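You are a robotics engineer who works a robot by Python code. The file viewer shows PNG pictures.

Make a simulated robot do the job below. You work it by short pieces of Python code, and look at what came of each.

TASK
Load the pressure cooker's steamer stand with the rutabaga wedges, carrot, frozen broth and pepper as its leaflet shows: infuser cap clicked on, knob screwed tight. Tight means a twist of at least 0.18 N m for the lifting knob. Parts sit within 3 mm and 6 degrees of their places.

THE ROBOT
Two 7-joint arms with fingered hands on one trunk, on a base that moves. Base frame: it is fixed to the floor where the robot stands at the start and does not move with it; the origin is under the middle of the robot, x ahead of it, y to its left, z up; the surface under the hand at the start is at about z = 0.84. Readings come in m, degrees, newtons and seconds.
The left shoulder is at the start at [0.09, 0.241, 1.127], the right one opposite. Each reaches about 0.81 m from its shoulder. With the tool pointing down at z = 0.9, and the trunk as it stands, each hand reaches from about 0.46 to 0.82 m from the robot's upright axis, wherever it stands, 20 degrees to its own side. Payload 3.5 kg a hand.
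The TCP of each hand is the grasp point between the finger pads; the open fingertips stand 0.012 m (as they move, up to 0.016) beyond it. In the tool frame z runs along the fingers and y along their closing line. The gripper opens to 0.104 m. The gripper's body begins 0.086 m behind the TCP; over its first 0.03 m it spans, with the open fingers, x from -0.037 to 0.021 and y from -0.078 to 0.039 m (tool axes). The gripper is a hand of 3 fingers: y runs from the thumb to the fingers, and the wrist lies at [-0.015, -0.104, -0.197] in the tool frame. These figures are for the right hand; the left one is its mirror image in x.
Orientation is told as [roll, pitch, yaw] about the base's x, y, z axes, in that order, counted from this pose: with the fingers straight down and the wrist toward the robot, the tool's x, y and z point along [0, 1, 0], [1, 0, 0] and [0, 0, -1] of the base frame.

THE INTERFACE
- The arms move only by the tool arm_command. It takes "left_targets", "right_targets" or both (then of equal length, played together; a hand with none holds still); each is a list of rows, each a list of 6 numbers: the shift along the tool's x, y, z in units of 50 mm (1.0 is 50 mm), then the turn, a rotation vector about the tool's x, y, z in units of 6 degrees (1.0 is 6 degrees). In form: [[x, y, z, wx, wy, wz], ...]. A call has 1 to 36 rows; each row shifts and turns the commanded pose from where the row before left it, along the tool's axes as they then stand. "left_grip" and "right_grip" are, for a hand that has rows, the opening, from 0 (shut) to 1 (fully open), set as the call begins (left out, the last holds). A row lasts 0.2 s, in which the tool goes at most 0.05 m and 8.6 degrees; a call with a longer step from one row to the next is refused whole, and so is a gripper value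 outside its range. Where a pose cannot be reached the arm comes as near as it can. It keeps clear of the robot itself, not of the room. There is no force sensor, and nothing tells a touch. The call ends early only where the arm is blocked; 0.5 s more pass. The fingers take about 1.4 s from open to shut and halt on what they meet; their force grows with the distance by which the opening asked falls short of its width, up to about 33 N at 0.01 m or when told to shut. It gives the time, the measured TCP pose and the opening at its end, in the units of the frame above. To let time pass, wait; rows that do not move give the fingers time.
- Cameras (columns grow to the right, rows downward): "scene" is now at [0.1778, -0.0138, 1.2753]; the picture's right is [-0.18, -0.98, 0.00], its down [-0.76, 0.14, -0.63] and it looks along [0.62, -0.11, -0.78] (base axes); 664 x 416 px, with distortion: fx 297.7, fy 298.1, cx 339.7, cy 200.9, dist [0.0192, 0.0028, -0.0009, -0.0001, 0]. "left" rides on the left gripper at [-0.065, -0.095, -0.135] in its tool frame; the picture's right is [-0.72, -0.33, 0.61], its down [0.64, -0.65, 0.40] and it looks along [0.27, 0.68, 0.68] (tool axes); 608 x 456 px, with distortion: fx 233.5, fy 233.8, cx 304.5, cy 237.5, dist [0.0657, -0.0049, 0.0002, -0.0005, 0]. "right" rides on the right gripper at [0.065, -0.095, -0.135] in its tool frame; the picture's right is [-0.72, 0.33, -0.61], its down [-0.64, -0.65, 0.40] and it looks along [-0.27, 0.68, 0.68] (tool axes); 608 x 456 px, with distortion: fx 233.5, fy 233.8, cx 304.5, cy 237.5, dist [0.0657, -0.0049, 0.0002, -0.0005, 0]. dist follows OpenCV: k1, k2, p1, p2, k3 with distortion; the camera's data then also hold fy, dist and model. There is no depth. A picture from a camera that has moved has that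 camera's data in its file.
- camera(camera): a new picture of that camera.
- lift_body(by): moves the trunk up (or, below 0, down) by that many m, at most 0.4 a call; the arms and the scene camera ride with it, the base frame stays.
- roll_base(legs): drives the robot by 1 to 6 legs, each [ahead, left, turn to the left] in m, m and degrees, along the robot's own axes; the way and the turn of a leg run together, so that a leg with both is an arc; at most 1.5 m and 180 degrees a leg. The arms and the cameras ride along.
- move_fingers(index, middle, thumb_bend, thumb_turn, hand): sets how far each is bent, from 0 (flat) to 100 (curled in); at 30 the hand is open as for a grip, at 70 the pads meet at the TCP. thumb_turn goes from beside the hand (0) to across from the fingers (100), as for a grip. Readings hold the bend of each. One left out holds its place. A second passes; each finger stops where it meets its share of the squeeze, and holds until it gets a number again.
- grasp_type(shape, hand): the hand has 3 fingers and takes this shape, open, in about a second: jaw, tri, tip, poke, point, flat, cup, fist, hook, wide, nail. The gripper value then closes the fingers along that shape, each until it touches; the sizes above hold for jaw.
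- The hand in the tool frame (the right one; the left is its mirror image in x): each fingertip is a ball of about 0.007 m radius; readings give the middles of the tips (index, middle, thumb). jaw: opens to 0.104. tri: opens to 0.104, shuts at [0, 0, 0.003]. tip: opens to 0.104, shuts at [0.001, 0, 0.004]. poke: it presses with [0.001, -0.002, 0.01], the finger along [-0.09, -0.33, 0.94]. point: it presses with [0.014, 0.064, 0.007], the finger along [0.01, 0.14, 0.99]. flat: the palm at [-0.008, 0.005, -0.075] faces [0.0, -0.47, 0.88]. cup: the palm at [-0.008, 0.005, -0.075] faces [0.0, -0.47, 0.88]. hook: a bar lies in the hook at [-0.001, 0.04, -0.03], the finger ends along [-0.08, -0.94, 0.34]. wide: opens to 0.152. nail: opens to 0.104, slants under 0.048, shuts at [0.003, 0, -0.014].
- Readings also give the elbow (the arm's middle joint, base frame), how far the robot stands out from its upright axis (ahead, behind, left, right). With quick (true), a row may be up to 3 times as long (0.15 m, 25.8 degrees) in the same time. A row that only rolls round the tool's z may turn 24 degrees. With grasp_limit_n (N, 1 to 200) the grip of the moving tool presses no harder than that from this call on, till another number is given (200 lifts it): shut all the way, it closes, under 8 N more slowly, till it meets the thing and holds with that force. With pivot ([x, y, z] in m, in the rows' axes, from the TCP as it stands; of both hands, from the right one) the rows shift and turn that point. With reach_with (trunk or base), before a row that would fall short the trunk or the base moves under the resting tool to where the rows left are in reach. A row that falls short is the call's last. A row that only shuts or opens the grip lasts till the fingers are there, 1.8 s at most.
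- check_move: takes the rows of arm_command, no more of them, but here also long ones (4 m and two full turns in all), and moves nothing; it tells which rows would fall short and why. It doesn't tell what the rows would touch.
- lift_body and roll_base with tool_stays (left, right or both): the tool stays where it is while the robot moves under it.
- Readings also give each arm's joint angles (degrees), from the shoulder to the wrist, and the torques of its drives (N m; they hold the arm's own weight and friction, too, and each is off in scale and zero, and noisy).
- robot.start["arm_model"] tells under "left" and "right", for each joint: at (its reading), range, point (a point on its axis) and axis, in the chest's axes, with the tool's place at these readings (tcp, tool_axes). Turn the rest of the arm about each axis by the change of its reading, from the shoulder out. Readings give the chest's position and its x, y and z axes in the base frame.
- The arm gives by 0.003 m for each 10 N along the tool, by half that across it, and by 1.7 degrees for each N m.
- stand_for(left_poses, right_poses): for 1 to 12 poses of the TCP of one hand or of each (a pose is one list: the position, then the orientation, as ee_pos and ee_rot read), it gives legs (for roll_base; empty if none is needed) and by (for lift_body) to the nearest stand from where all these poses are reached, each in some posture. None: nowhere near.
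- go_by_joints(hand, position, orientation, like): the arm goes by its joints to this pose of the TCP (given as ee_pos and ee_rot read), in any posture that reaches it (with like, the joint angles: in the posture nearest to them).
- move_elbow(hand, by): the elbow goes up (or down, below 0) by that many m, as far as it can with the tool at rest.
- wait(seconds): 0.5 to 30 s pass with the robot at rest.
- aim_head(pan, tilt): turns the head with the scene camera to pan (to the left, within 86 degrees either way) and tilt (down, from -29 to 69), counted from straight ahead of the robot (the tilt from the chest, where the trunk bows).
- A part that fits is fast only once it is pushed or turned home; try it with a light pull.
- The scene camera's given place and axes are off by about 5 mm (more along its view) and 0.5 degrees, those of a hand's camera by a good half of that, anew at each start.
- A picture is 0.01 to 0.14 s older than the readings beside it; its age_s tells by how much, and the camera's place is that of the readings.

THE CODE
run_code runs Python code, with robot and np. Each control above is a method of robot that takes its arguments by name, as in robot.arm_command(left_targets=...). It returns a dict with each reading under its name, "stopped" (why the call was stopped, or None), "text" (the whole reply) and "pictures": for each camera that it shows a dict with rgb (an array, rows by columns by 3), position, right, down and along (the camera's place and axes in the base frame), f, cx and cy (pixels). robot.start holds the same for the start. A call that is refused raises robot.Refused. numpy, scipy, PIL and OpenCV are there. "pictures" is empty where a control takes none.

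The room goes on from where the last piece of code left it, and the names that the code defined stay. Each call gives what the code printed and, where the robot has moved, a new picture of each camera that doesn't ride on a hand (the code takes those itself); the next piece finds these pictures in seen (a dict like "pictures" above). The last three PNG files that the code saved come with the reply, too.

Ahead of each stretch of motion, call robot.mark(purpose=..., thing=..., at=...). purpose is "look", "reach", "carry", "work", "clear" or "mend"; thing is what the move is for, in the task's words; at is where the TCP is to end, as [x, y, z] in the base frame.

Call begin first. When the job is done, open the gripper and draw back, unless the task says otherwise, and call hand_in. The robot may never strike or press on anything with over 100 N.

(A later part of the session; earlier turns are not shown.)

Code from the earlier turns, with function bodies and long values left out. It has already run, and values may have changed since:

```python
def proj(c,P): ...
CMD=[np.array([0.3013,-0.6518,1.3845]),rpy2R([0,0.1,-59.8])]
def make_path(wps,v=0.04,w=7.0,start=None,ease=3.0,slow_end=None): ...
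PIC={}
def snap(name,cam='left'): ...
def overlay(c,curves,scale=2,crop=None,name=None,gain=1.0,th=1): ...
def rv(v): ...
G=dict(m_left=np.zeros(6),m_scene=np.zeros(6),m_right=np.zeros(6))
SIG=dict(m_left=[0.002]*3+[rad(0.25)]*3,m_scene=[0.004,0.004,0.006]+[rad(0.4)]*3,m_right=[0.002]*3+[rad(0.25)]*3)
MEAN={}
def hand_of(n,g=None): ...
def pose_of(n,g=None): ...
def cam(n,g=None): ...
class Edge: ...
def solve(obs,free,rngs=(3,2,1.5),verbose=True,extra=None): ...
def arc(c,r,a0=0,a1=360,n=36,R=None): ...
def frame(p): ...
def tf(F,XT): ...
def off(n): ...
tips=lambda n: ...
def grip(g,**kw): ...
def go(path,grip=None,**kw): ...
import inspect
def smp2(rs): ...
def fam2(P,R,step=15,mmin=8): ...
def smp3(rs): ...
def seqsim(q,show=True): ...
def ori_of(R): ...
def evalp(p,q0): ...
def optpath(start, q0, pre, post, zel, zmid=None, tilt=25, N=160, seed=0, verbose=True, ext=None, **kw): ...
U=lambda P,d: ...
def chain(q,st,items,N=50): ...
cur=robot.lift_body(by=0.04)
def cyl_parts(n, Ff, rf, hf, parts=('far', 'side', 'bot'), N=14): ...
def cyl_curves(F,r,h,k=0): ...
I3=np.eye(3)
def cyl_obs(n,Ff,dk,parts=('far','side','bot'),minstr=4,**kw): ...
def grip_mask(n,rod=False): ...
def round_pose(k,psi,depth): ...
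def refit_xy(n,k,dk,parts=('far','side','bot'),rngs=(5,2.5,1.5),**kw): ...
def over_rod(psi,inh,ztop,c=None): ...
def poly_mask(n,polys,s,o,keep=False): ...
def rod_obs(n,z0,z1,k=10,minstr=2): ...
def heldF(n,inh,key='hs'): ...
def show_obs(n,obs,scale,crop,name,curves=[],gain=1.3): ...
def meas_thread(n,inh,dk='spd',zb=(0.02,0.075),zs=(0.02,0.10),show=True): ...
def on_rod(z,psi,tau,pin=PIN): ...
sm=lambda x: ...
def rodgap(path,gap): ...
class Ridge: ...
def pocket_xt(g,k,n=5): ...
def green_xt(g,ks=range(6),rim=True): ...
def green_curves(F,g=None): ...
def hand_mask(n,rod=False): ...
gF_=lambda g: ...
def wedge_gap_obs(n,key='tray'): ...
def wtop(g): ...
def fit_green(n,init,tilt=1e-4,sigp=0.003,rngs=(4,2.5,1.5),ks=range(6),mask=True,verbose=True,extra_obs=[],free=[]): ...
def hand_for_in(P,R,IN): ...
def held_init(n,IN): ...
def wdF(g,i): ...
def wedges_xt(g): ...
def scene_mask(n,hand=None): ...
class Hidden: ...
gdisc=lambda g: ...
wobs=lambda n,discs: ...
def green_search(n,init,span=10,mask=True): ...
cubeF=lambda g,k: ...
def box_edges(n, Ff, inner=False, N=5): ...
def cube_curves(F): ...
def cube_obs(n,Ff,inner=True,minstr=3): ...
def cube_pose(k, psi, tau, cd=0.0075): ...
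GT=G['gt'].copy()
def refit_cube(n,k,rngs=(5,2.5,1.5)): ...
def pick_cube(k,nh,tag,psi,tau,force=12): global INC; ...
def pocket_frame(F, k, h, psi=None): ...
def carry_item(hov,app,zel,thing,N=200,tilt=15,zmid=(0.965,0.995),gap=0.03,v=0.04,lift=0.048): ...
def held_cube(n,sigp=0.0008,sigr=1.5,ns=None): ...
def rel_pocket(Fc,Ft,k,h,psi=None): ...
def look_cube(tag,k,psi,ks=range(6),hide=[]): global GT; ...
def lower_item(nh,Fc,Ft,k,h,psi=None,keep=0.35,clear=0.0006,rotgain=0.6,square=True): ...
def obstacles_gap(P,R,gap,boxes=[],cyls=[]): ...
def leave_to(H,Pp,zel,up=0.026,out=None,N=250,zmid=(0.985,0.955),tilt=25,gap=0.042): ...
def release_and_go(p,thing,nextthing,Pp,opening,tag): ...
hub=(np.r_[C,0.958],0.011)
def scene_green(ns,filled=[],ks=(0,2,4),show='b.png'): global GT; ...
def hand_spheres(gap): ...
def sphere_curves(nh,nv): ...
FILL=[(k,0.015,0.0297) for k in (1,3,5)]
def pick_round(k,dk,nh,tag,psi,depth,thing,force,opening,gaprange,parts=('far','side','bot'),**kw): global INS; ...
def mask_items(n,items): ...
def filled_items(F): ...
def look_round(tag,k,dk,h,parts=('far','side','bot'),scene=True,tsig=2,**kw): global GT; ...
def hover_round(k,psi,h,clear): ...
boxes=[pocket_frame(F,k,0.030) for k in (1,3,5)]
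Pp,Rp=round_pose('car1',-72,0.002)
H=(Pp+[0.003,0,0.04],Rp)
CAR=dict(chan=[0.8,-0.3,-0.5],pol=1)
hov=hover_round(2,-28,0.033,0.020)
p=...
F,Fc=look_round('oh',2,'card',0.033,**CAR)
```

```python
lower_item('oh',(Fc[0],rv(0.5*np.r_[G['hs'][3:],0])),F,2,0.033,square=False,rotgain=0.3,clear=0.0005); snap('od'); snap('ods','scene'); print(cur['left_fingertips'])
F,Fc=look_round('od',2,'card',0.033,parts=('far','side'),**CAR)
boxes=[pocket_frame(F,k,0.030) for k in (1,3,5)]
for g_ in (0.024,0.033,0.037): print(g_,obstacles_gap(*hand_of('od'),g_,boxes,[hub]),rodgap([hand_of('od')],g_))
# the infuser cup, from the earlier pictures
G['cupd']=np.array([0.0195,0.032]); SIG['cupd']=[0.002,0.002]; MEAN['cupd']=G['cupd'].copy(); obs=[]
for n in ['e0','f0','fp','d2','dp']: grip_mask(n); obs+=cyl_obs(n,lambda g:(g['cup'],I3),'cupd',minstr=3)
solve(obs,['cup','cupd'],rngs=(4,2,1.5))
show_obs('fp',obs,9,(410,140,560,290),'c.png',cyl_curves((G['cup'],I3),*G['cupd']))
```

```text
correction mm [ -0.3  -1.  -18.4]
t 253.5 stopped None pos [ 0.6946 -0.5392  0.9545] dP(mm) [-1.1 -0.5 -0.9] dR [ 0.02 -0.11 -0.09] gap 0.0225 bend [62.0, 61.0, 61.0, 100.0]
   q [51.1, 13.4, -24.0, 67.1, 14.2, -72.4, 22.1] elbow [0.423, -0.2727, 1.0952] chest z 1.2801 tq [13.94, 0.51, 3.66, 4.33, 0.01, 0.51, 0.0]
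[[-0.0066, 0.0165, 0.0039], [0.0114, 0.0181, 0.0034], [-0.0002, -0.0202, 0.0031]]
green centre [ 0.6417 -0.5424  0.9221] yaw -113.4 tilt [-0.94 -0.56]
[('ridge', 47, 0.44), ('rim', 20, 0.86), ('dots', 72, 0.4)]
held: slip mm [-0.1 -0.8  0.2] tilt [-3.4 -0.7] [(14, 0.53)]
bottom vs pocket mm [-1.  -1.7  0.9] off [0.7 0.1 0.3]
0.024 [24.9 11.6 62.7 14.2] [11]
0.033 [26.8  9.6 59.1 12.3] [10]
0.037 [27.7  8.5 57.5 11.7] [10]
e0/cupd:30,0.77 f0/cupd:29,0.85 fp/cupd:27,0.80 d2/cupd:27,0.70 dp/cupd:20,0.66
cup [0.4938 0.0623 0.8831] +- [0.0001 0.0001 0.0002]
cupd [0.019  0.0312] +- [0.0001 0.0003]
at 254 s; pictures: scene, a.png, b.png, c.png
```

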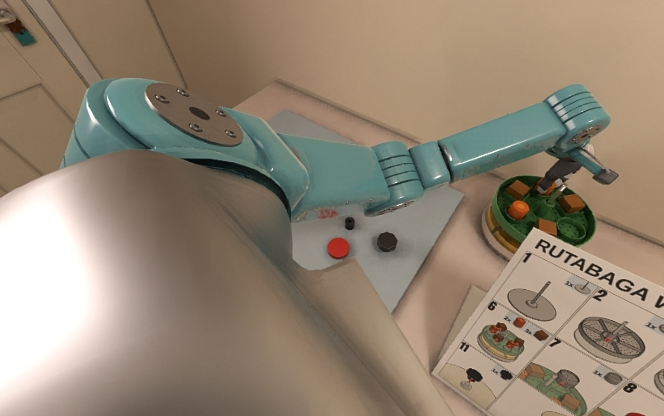

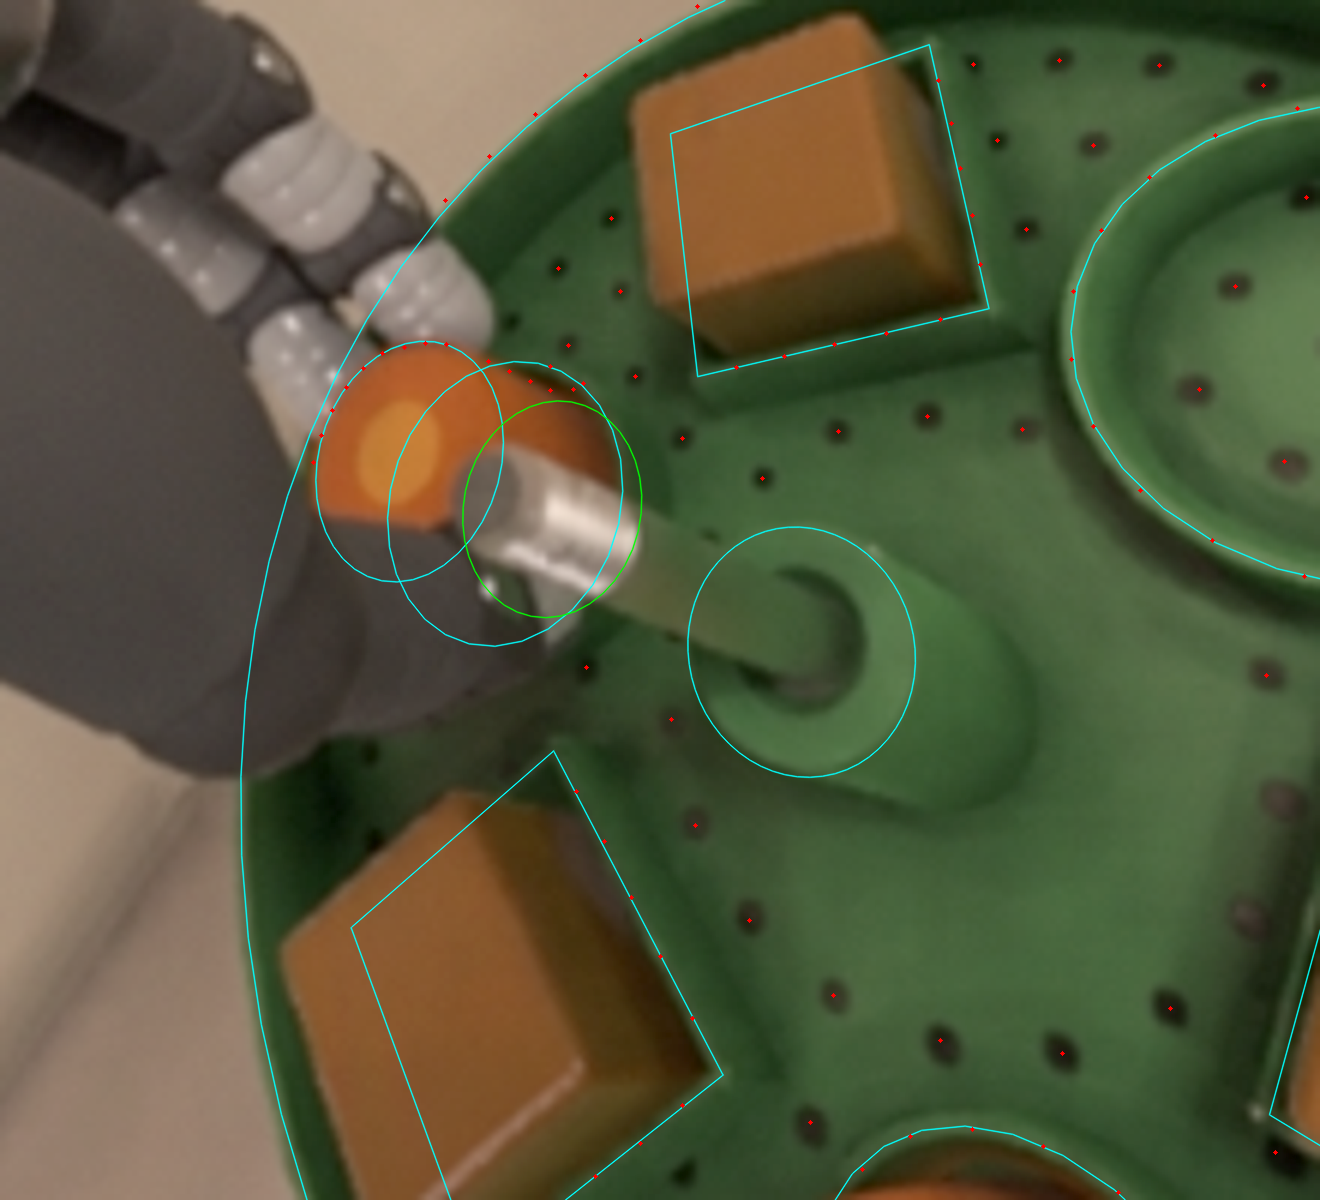

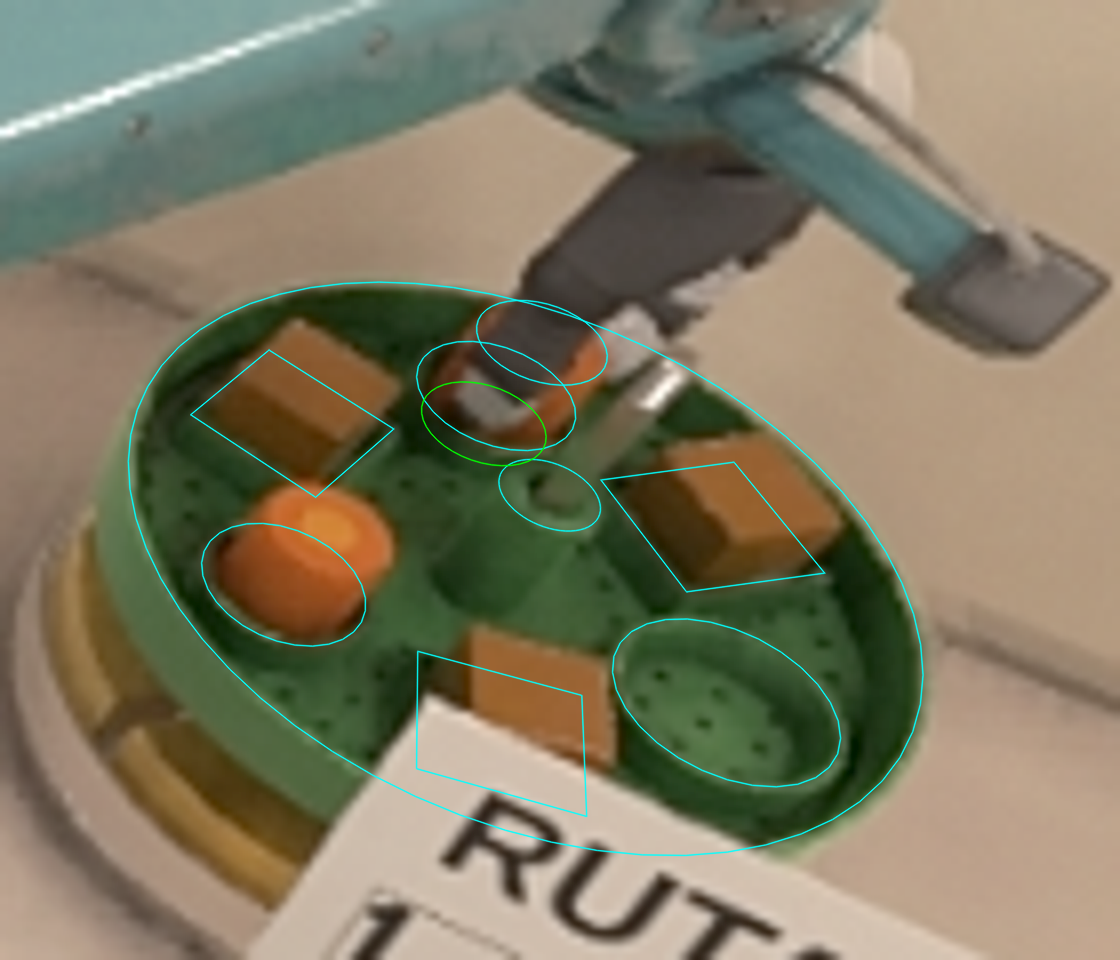

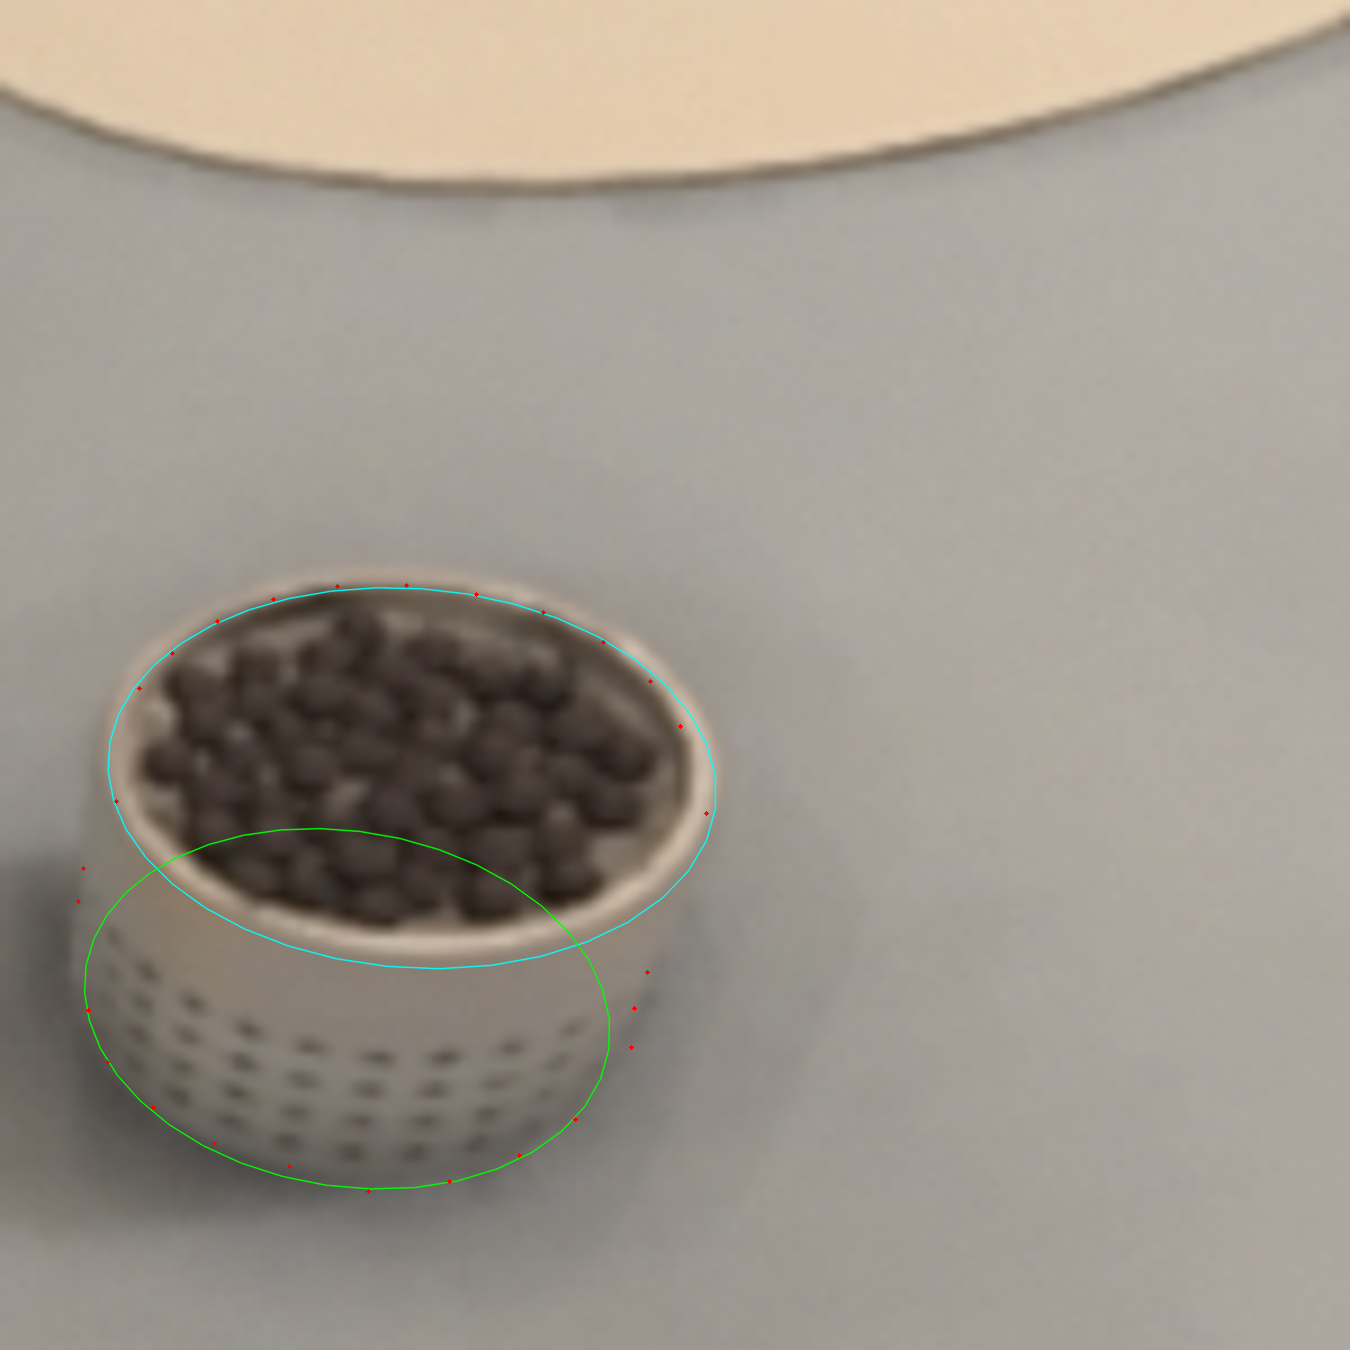

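```python
G['cupr']=np.array([0.0187]); G['cup'][2]=0.8845; G['cupd']=np.array([0.020,0.0325]); MEAN['cupd']=G['cupd'].copy()
def cup_obs(n,Ff,side=True):
    o=[Ridge(n,lambda g:tf(Ff(g),arc([0,0,0],g['cupr'][0],n=30)),minstr=4,w=1.6,name='rim')]
    if side: o.append(Edge(n,cyl_parts(n,Ff,lambda g:g['cupd'][0],lambda g:g['cupd'][1],('side','bot')),name='side',minstr=3,sig=0.8))
    return o
obs=[]
for n in ['e0','f0','fp','d2','dp']: obs+=cup_obs(n,lambda g:(g['cup'],I3))
solve(obs,['cup','cupr','cupd','d_e0','d_f0','d_fp','d_d2','d_dp'],rngs=(3,2,1.5),verbose=False); print(G['cup'],G['cupr'],G['cupd'],' '.join('%s/%s:%d,%.2f'%(o.n,o.name,len(r_),np.sqrt(np.mean(r_**2))*o.sig) for o in obs for r_ in [o.res(G,pose_of(o.n))] if len(r_)))
show_obs('fp',obs,8,(410,190,510,290),'a.png',cyl_curves((G['cup'],I3),*G['cupd']))
print(G['cap']); G['cap']=G['cap'][:3].copy(); G['capd']=np.array([0.0232,0.010]); SIG['capd']=[0.002,0.002]; MEAN['capd']=G['capd'].copy(); RED=dict(chan=[0.8,-0.5,-0.4],pol=1); obs=[]
for n in ['s0','sp','o0','op','k0','kp']: grip_mask(n); obs+=cyl_obs(n,lambda g:(g['cap'],I3),'capd',('far','bot'),**RED)+cyl_obs(n,lambda g:(g['cap'],I3),'capd',('near',),pol=1)
solve(obs,['cap','capd','d_s0','d_sp','d_o0','d_op','d_k0','d_kp'],rngs=(3,2,1.5),verbose=False); print(G['cap'],G['capd'],' '.join('%s:%d,%.2f'%(o.n,len(r_),np.sqrt(np.mean(r_**2))*o.sig) for o in obs for r_ in [o.res(G,pose_of(o.n))] if len(r_)))
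u=proj(cam('op'),G['cap'])[0].astype(int); show_obs('op',obs,10,(u[0]-45,u[1]-40,u[0]+45,u[1]+45),'b.png',cyl_curves((G['cap'],I3),*G['capd']))
Pp,Rp=round_pose('cup',-60,0.003); H=(Pp+[0.002,-0.004,0.04],Rp)
p=leave_to(H,Pp,1.07,up=0.024,out=[np.array([0.012,0.04,0.038])],gap=0.034,N=200,zmid=(0.98,0.955),tilt=20)
```

```text
[0.4951 0.0612 0.8831] [0.0187] [0.0198 0.0327] e0/rim:30,0.39 e0/side:18,0.72 f0/rim:30,0.22 f0/side:16,0.67 fp/rim:30,0.25 fp/side:16,0.73 d2/rim:30,0.35 d2/side:12,0.92 dp/rim:28,0.43 dp/side:9,1.04
[ 0.4072 -0.2027  0.8623]
[ 0.4074 -0.2026  0.8626] [0.023  0.0103] s0:20,0.14 s0:9,0.24 sp:22,0.14 sp:9,0.32 o0:23,0.40 o0:9,0.28 op:22,0.11 op:8,0.24 k0:21,0.12 k0:9,0.19 kp:22,0.09 kp:8,0.22
cost 25.9 rows 20 [-29.  36.  69.  86.  82. -94. -76.] m20 step 9 leaf 0.135 Ez 1.072 [ 0  0 -1 10 -9  1  1 -3 12 -9]
rod gap [ 11  15  45  79 102 118 141 170 204 239] z [0.962 0.982 0.992 0.993 0.991 0.988 0.985 0.982 0.978 0.974 0.969 0.964 0.958 0.952 0.946 0.939 0.932 0.925 0.921 0.92 ]
reach 20 rows end [-29.  36.  69.  86.  82. -94. -76.] margin 20 (j6) err 0.000 arm-leaflet 0.133 hand-leaflet 0.163 elbow zmin 1.07 elbow r 0.40 min|j6| 73
at 254 s; pictures: a.png, b.png
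```

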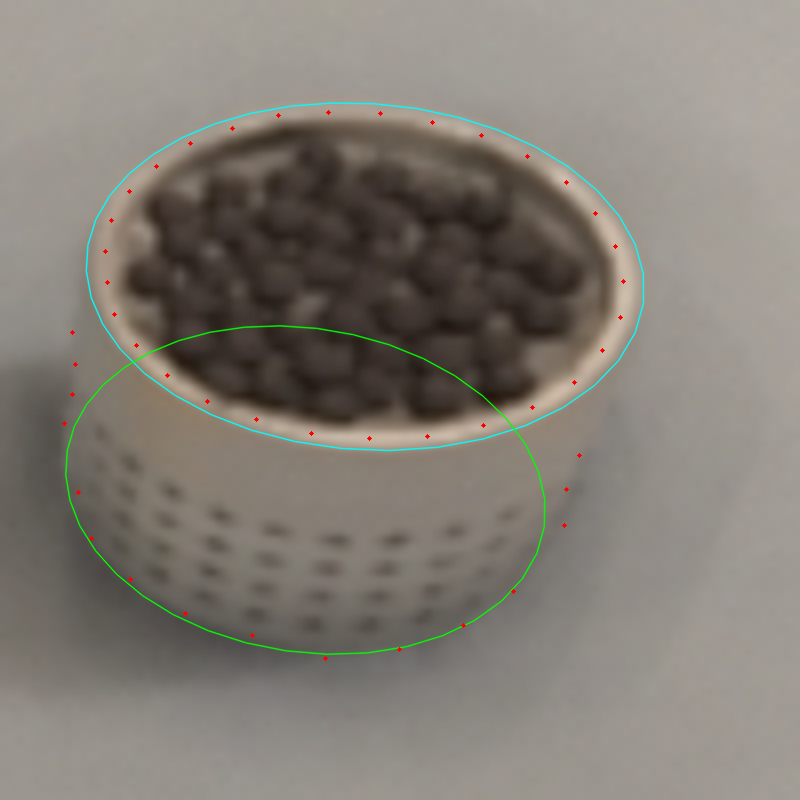

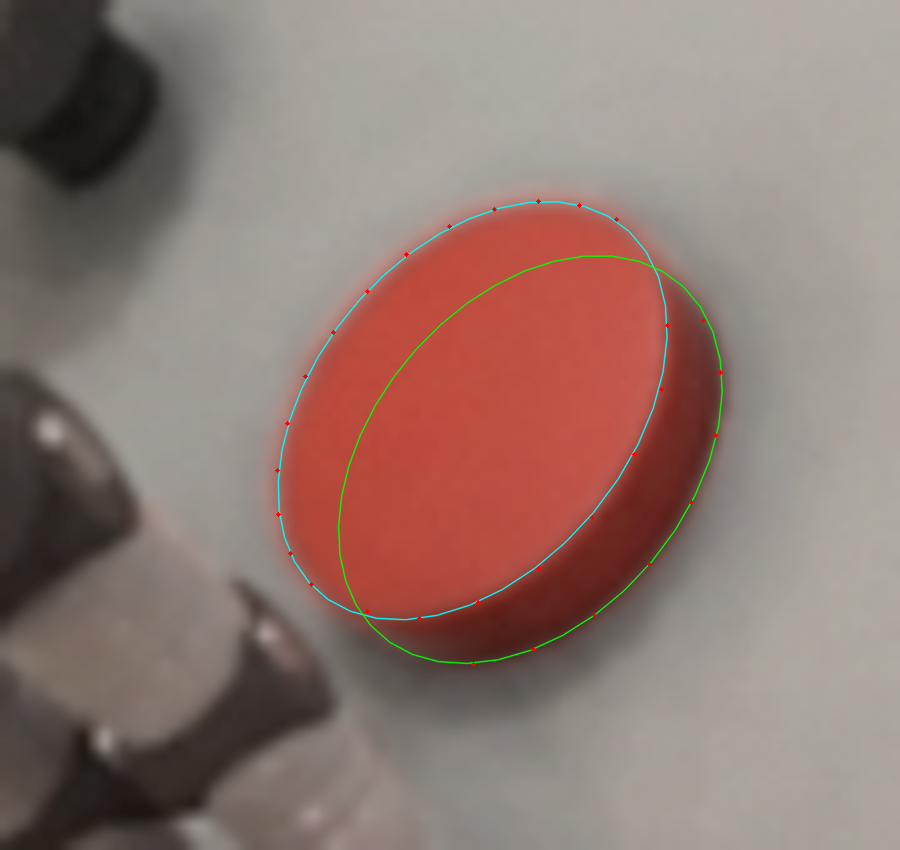

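```python
release_and_go(p,'carrot','pepper infuser cup',Pp,0.34,'o'); snap('p0'); snap('p0s','scene'); grip_mask('p0')
def refit_cup(n,rngs=(5,2.5,1.5),sz=0.0002):
    old=G['cup'].copy(); SIG['cup']=[0.005,0.005,sz]; MEAN['cup']=old.copy(); o=cup_obs(n,lambda g:(g['cup'],I3)); solve(o,['cup'],rngs=rngs,verbose=False); SIG.pop('cup')
    r_=o[0].res(G,pose_of(n))*0.4; rms=np.sqrt(np.mean(r_**2)); print('cup shift mm',np.round((G['cup']-old)*1000,1),G['cup'],'n',len(r_),'rms %.2f'%rms); return len(r_),rms,o
nn,rms,o=refit_cup('p0',sz=0.001); show_obs('p0',o,8,(270,230,410,370),'a.png',cyl_curves((G['cup'],I3),*G['cupd'])+tips('p0'))
FILL.append((2,0.015,0.033)); scene_green('p0s',FILL,ks=(0,))
overlay(cam('or'),tips('or'),7,(250,220,400,360),'c.png',gain=1.3)
```

```text
t 254.7 stopped None pos [ 0.6947 -0.5391  0.9543] dP(mm) [-1.  -0.4 -1.1] dR [ 0.02 -0.11 -0.09] gap 0.0336 bend [57.0, 57.0, 57.0, 100.0]
   q [51.1, 13.4, -24.0, 67.0, 14.2, -72.3, 22.0] elbow [0.423, -0.2727, 1.0952] chest z 1.2801 tq [13.59, 0.11, 3.61, 4.19, -0.1, 0.51, -0.03]
t 259.1 stopped None pos [0.4931 0.0585 0.9188] dP(mm) [-1.8  1.5 -1.3] dR [-0.04 -0.14 -0.1 ] gap 0.0339 bend [57.0, 57.0, 57.0, 100.0]
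   q [-30.1, 35.6, 68.7, 85.9, 82.4, -93.6, -76.3] elbow [0.2026, 0.0368, 1.0852] chest z 1.2801 tq [-2.52, 9.2, 4.88, 2.71, 0.57, 0.05, 0.05]
cup shift mm [-0.3  1.2  0.2] [0.4948 0.0624 0.8834] n 21 rms 0.27
green yaw -113.1 tilt [-0.5 -0.8] [ 0.6412 -0.5427  0.9223]
at 259 s; pictures: scene, a.png, b.png, c.png
```

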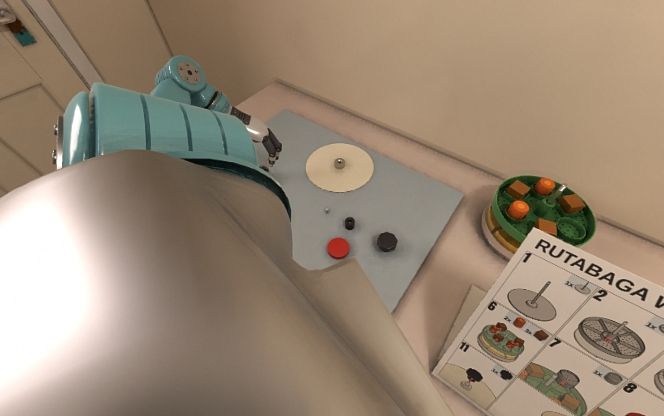

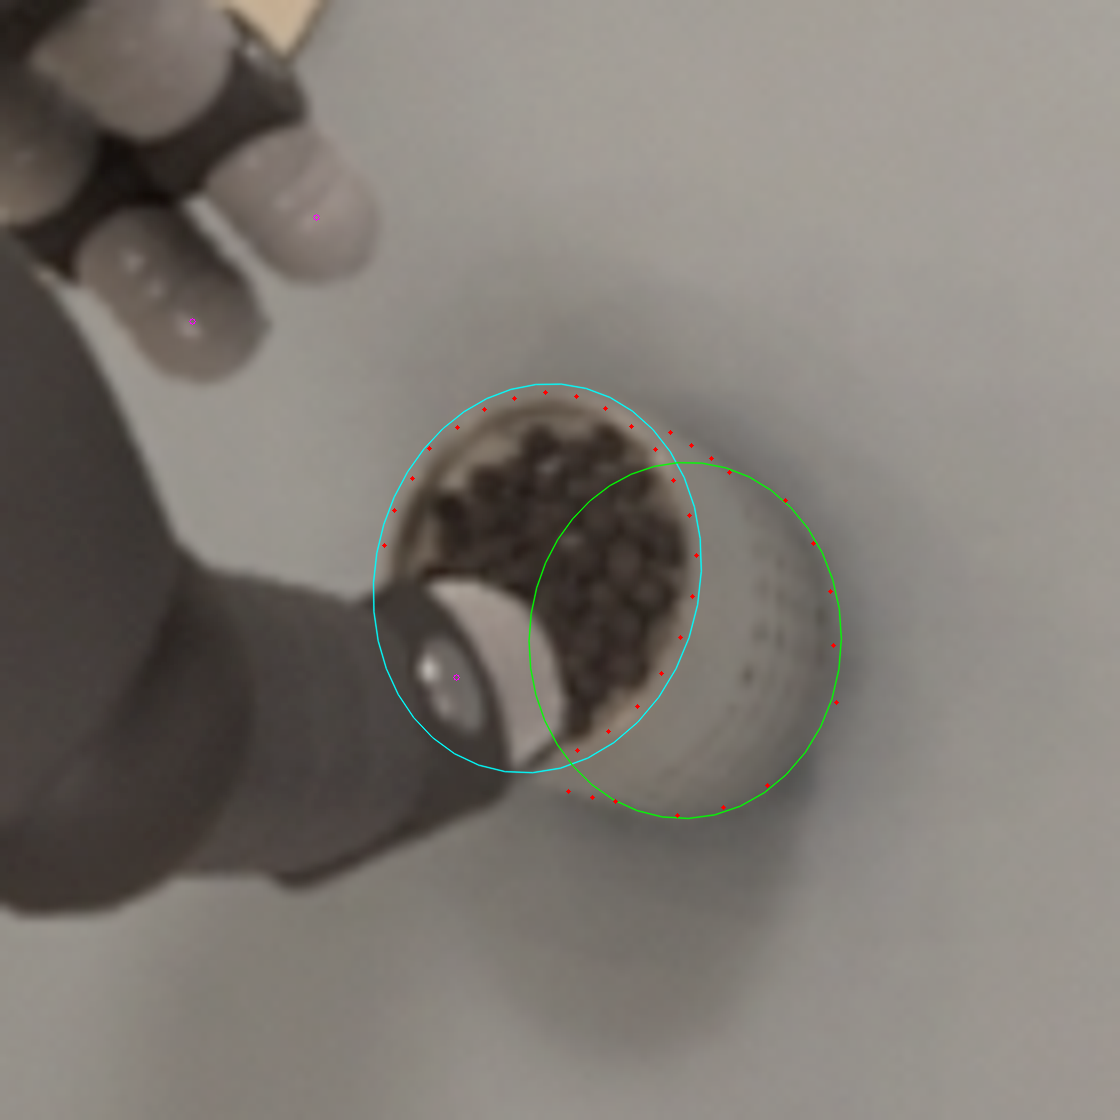

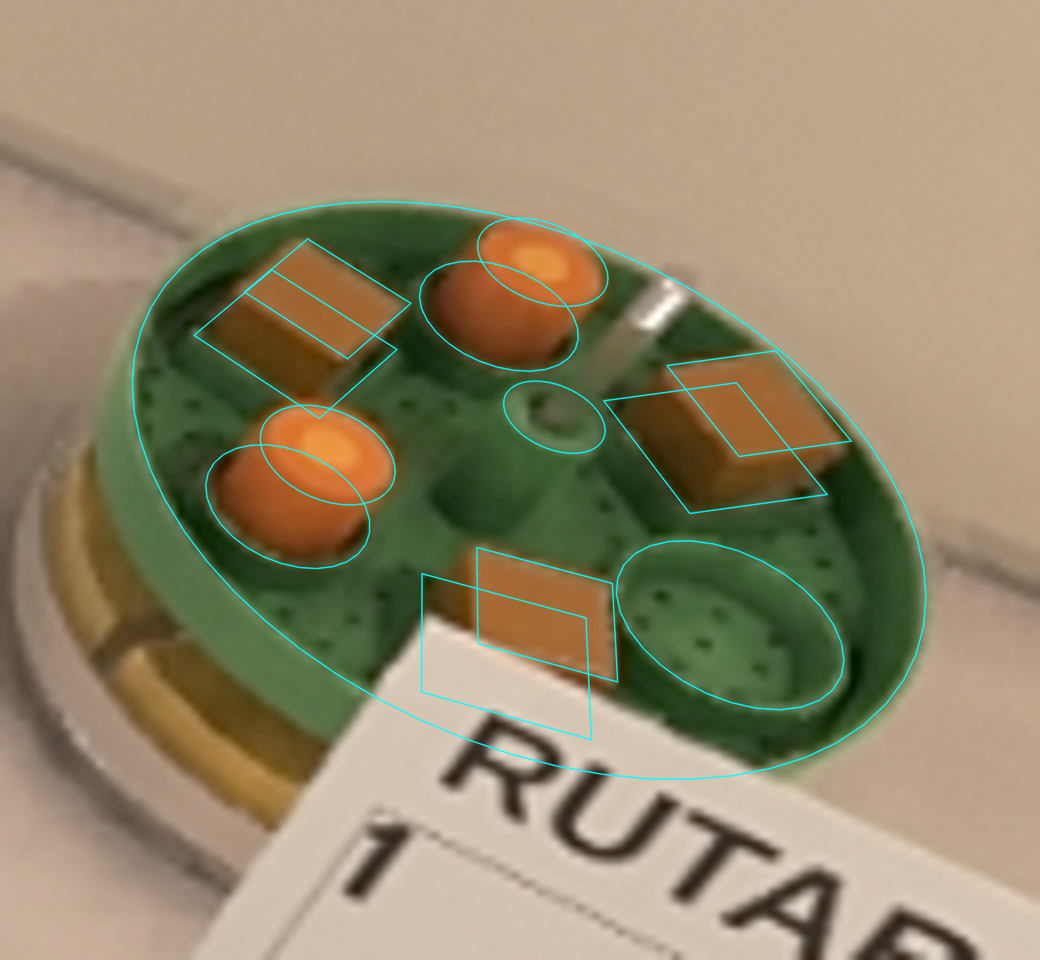

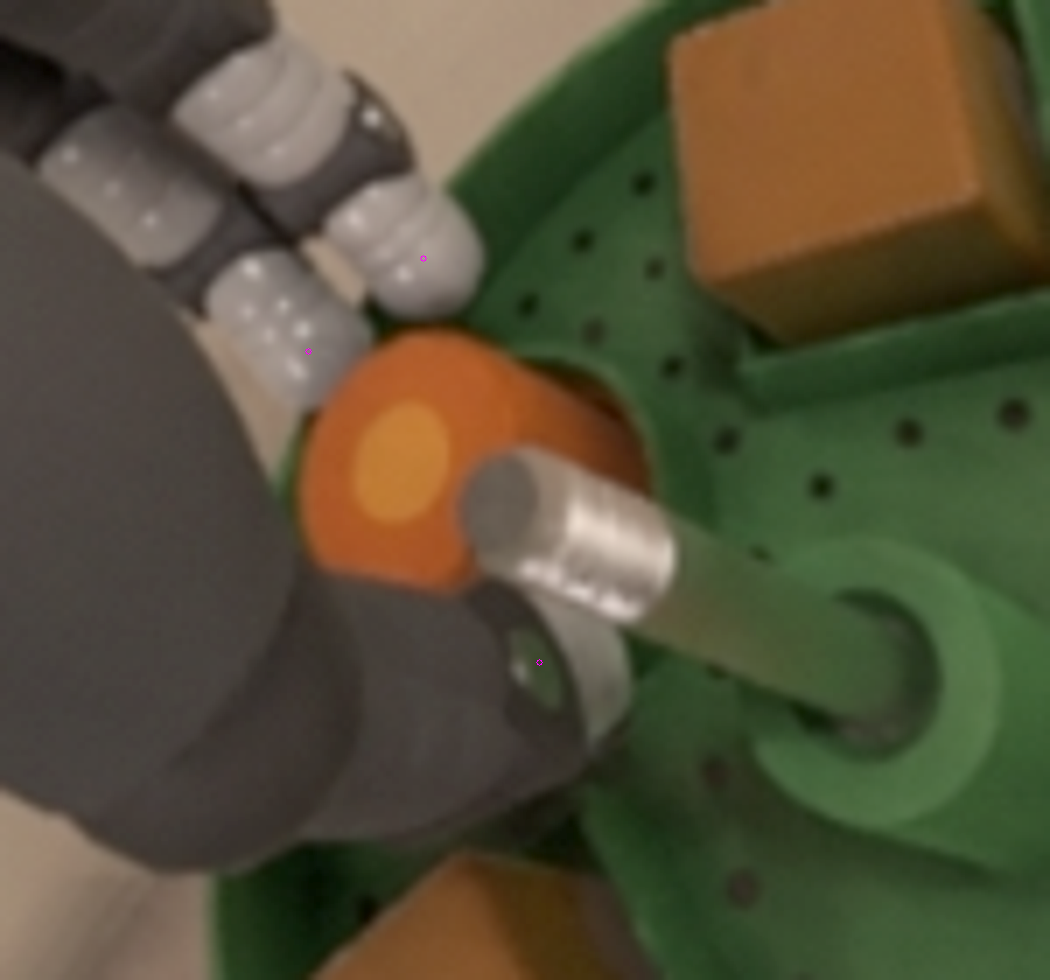

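```python
Pp,Rp=round_pose('cup',-60,0.002); dP,dR=off('p0')
robot.mark(purpose='reach',thing='pepper infuser cup',at=list(map(float,Pp)))
go(make_path([(Pp+0.6*dP*[1,1,0.3],Rp)],v=0.014),grip=0.51); snap('pp'); grip_mask('pp'); nn,rms,o=refit_cup('pp',sz=0.0005)
e=round_pose('cup',-60,0.002)[0]-hand_of('pp')[0]; print('grasp offset mm',np.round(e*1000,1))
show_obs('pp',o,7,(240,210,410,370),'a.png',cyl_curves((G['cup'],I3),*G['cupd'])+tips('pp'))
assert nn>15 and rms<0.6 and np.linalg.norm(e)<0.003
grip(0,grasp_limit_n=9); snap('pg'); grip_mask('pg'); print(cur['left_fingertips']); nn,rms,o=refit_cup('pg',(4,2,1.5))
Ph,Rh=hand_of('pg'); INS=Rh.T@(G['cup']-Ph); print('in hand',INS)
show_obs('pg',o,7,(240,210,410,370),'b.png',cyl_curves((G['cup'],I3),*G['cupd'])+tips('pg'))
```

```text
t 260.6 stopped None pos [0.4923 0.0624 0.8805] dP(mm) [-0.9  0.5 -0.9] dR [ 0.   0.  -0.1] gap 0.0509 bend [50.0, 50.0, 50.0, 100.0]
   q [-28.1, 34.7, 65.1, 79.7, 80.6, -90.1, -82.2] elbow [0.2041, 0.0312, 1.0725] chest z 1.2801 tq [-1.86, 8.7, 5.29, 3.41, 0.62, 0.09, 0.08]
cup shift mm [-0.6 -1.3  0.3] [0.4942 0.0611 0.8837] n 21 rms 0.54
grasp offset mm [-0.6 -0.9  1. ]
t 262.1 stopped None pos [0.4923 0.0624 0.8807] dP(mm) [-0.9  0.5 -0.7] dR [ 0.   0.  -0.1] gap 0.0333 bend [57.0, 57.0, 57.0, 100.0]
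   q [-28.2, 34.7, 65.2, 79.8, 80.6, -90.1, -82.2] elbow [0.2041, 0.0312, 1.0725] chest z 1.2801 tq [-2.21, 9.51, 5.04, 2.78, 0.63, 0.02, 0.05]
[[-0.0064, 0.0246, 0.0044], [0.0111, 0.0245, 0.0036], [-0.0009, -0.0245, 0.003]]
cup shift mm [0.  0.5 0. ] [0.4942 0.0616 0.8837] n 15 rms 0.56
in hand [ 0.0013  0.0011 -0.0029]
at 262 s; pictures: scene, a.png, b.png
```

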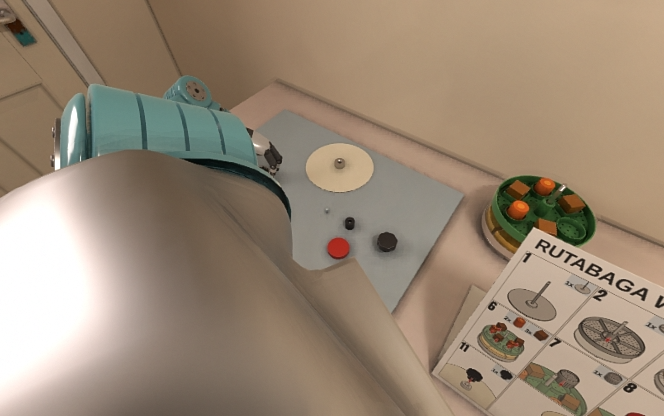

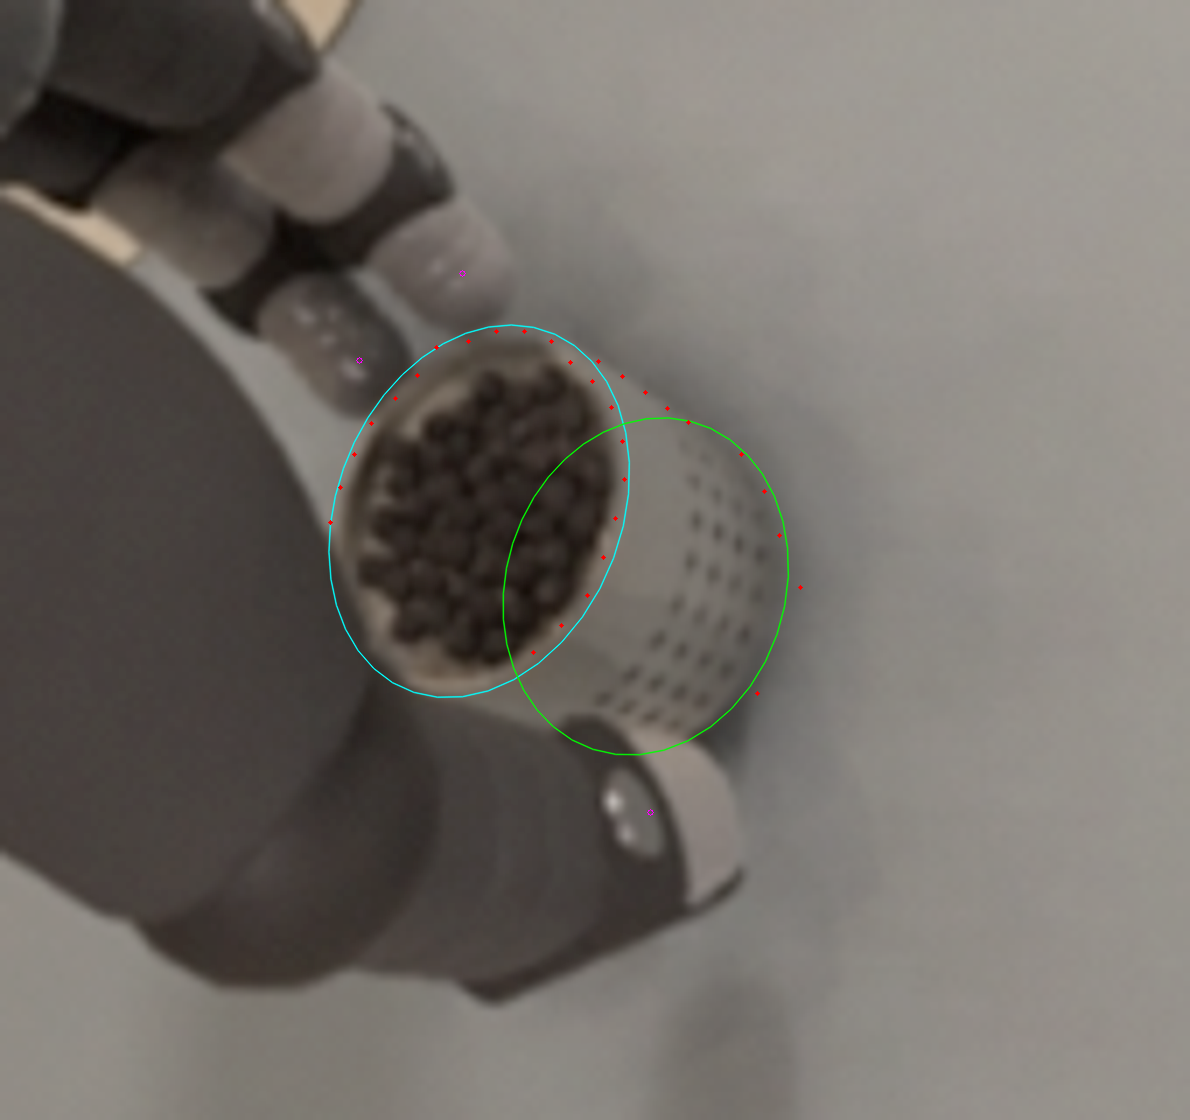

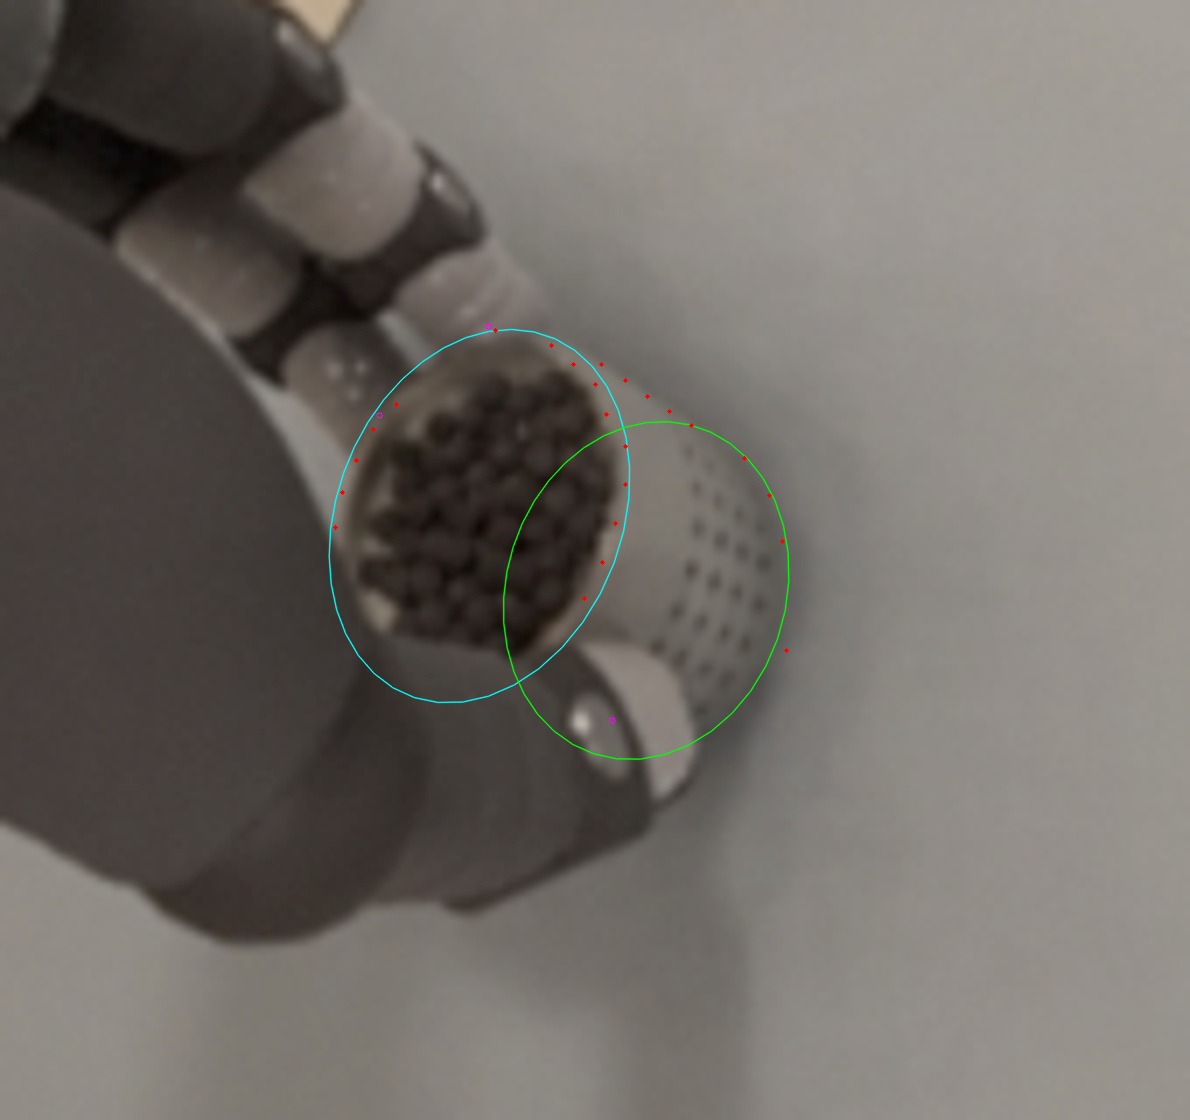

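```python
import inspect
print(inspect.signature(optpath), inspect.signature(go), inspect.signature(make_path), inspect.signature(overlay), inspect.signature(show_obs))
print(CMD[0], cur['left_joint angles'], cur['left_finger_gap'])
from PIL import Image
s=snap('pgs','scene'); Image.fromarray(s['rgb']).resize((1328,832),Image.LANCZOS).save('a.png')
Image.fromarray(PIC['pg']['rgb']).resize((1216,912),Image.LANCZOS).save('b.png')
hov=hover_round(0,-90,0.032,0.020); print(hov[0])
F=frame(GT)
for k,a,h in FILL: print(k,np.round(pocket_frame(F,k,h)[0],4))
print(np.round(pocket_frame(F,0,0)[0],4))
```

```text
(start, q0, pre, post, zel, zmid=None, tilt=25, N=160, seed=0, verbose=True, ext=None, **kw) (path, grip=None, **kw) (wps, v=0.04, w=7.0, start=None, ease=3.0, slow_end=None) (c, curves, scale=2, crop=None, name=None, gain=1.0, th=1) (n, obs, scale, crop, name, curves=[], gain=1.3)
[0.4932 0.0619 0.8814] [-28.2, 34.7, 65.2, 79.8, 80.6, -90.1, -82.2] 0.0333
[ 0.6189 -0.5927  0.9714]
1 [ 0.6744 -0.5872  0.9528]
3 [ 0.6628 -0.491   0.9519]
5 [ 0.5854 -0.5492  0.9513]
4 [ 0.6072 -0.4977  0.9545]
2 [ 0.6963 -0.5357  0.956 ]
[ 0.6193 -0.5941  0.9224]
at 262 s; pictures: a.png, b.png
```

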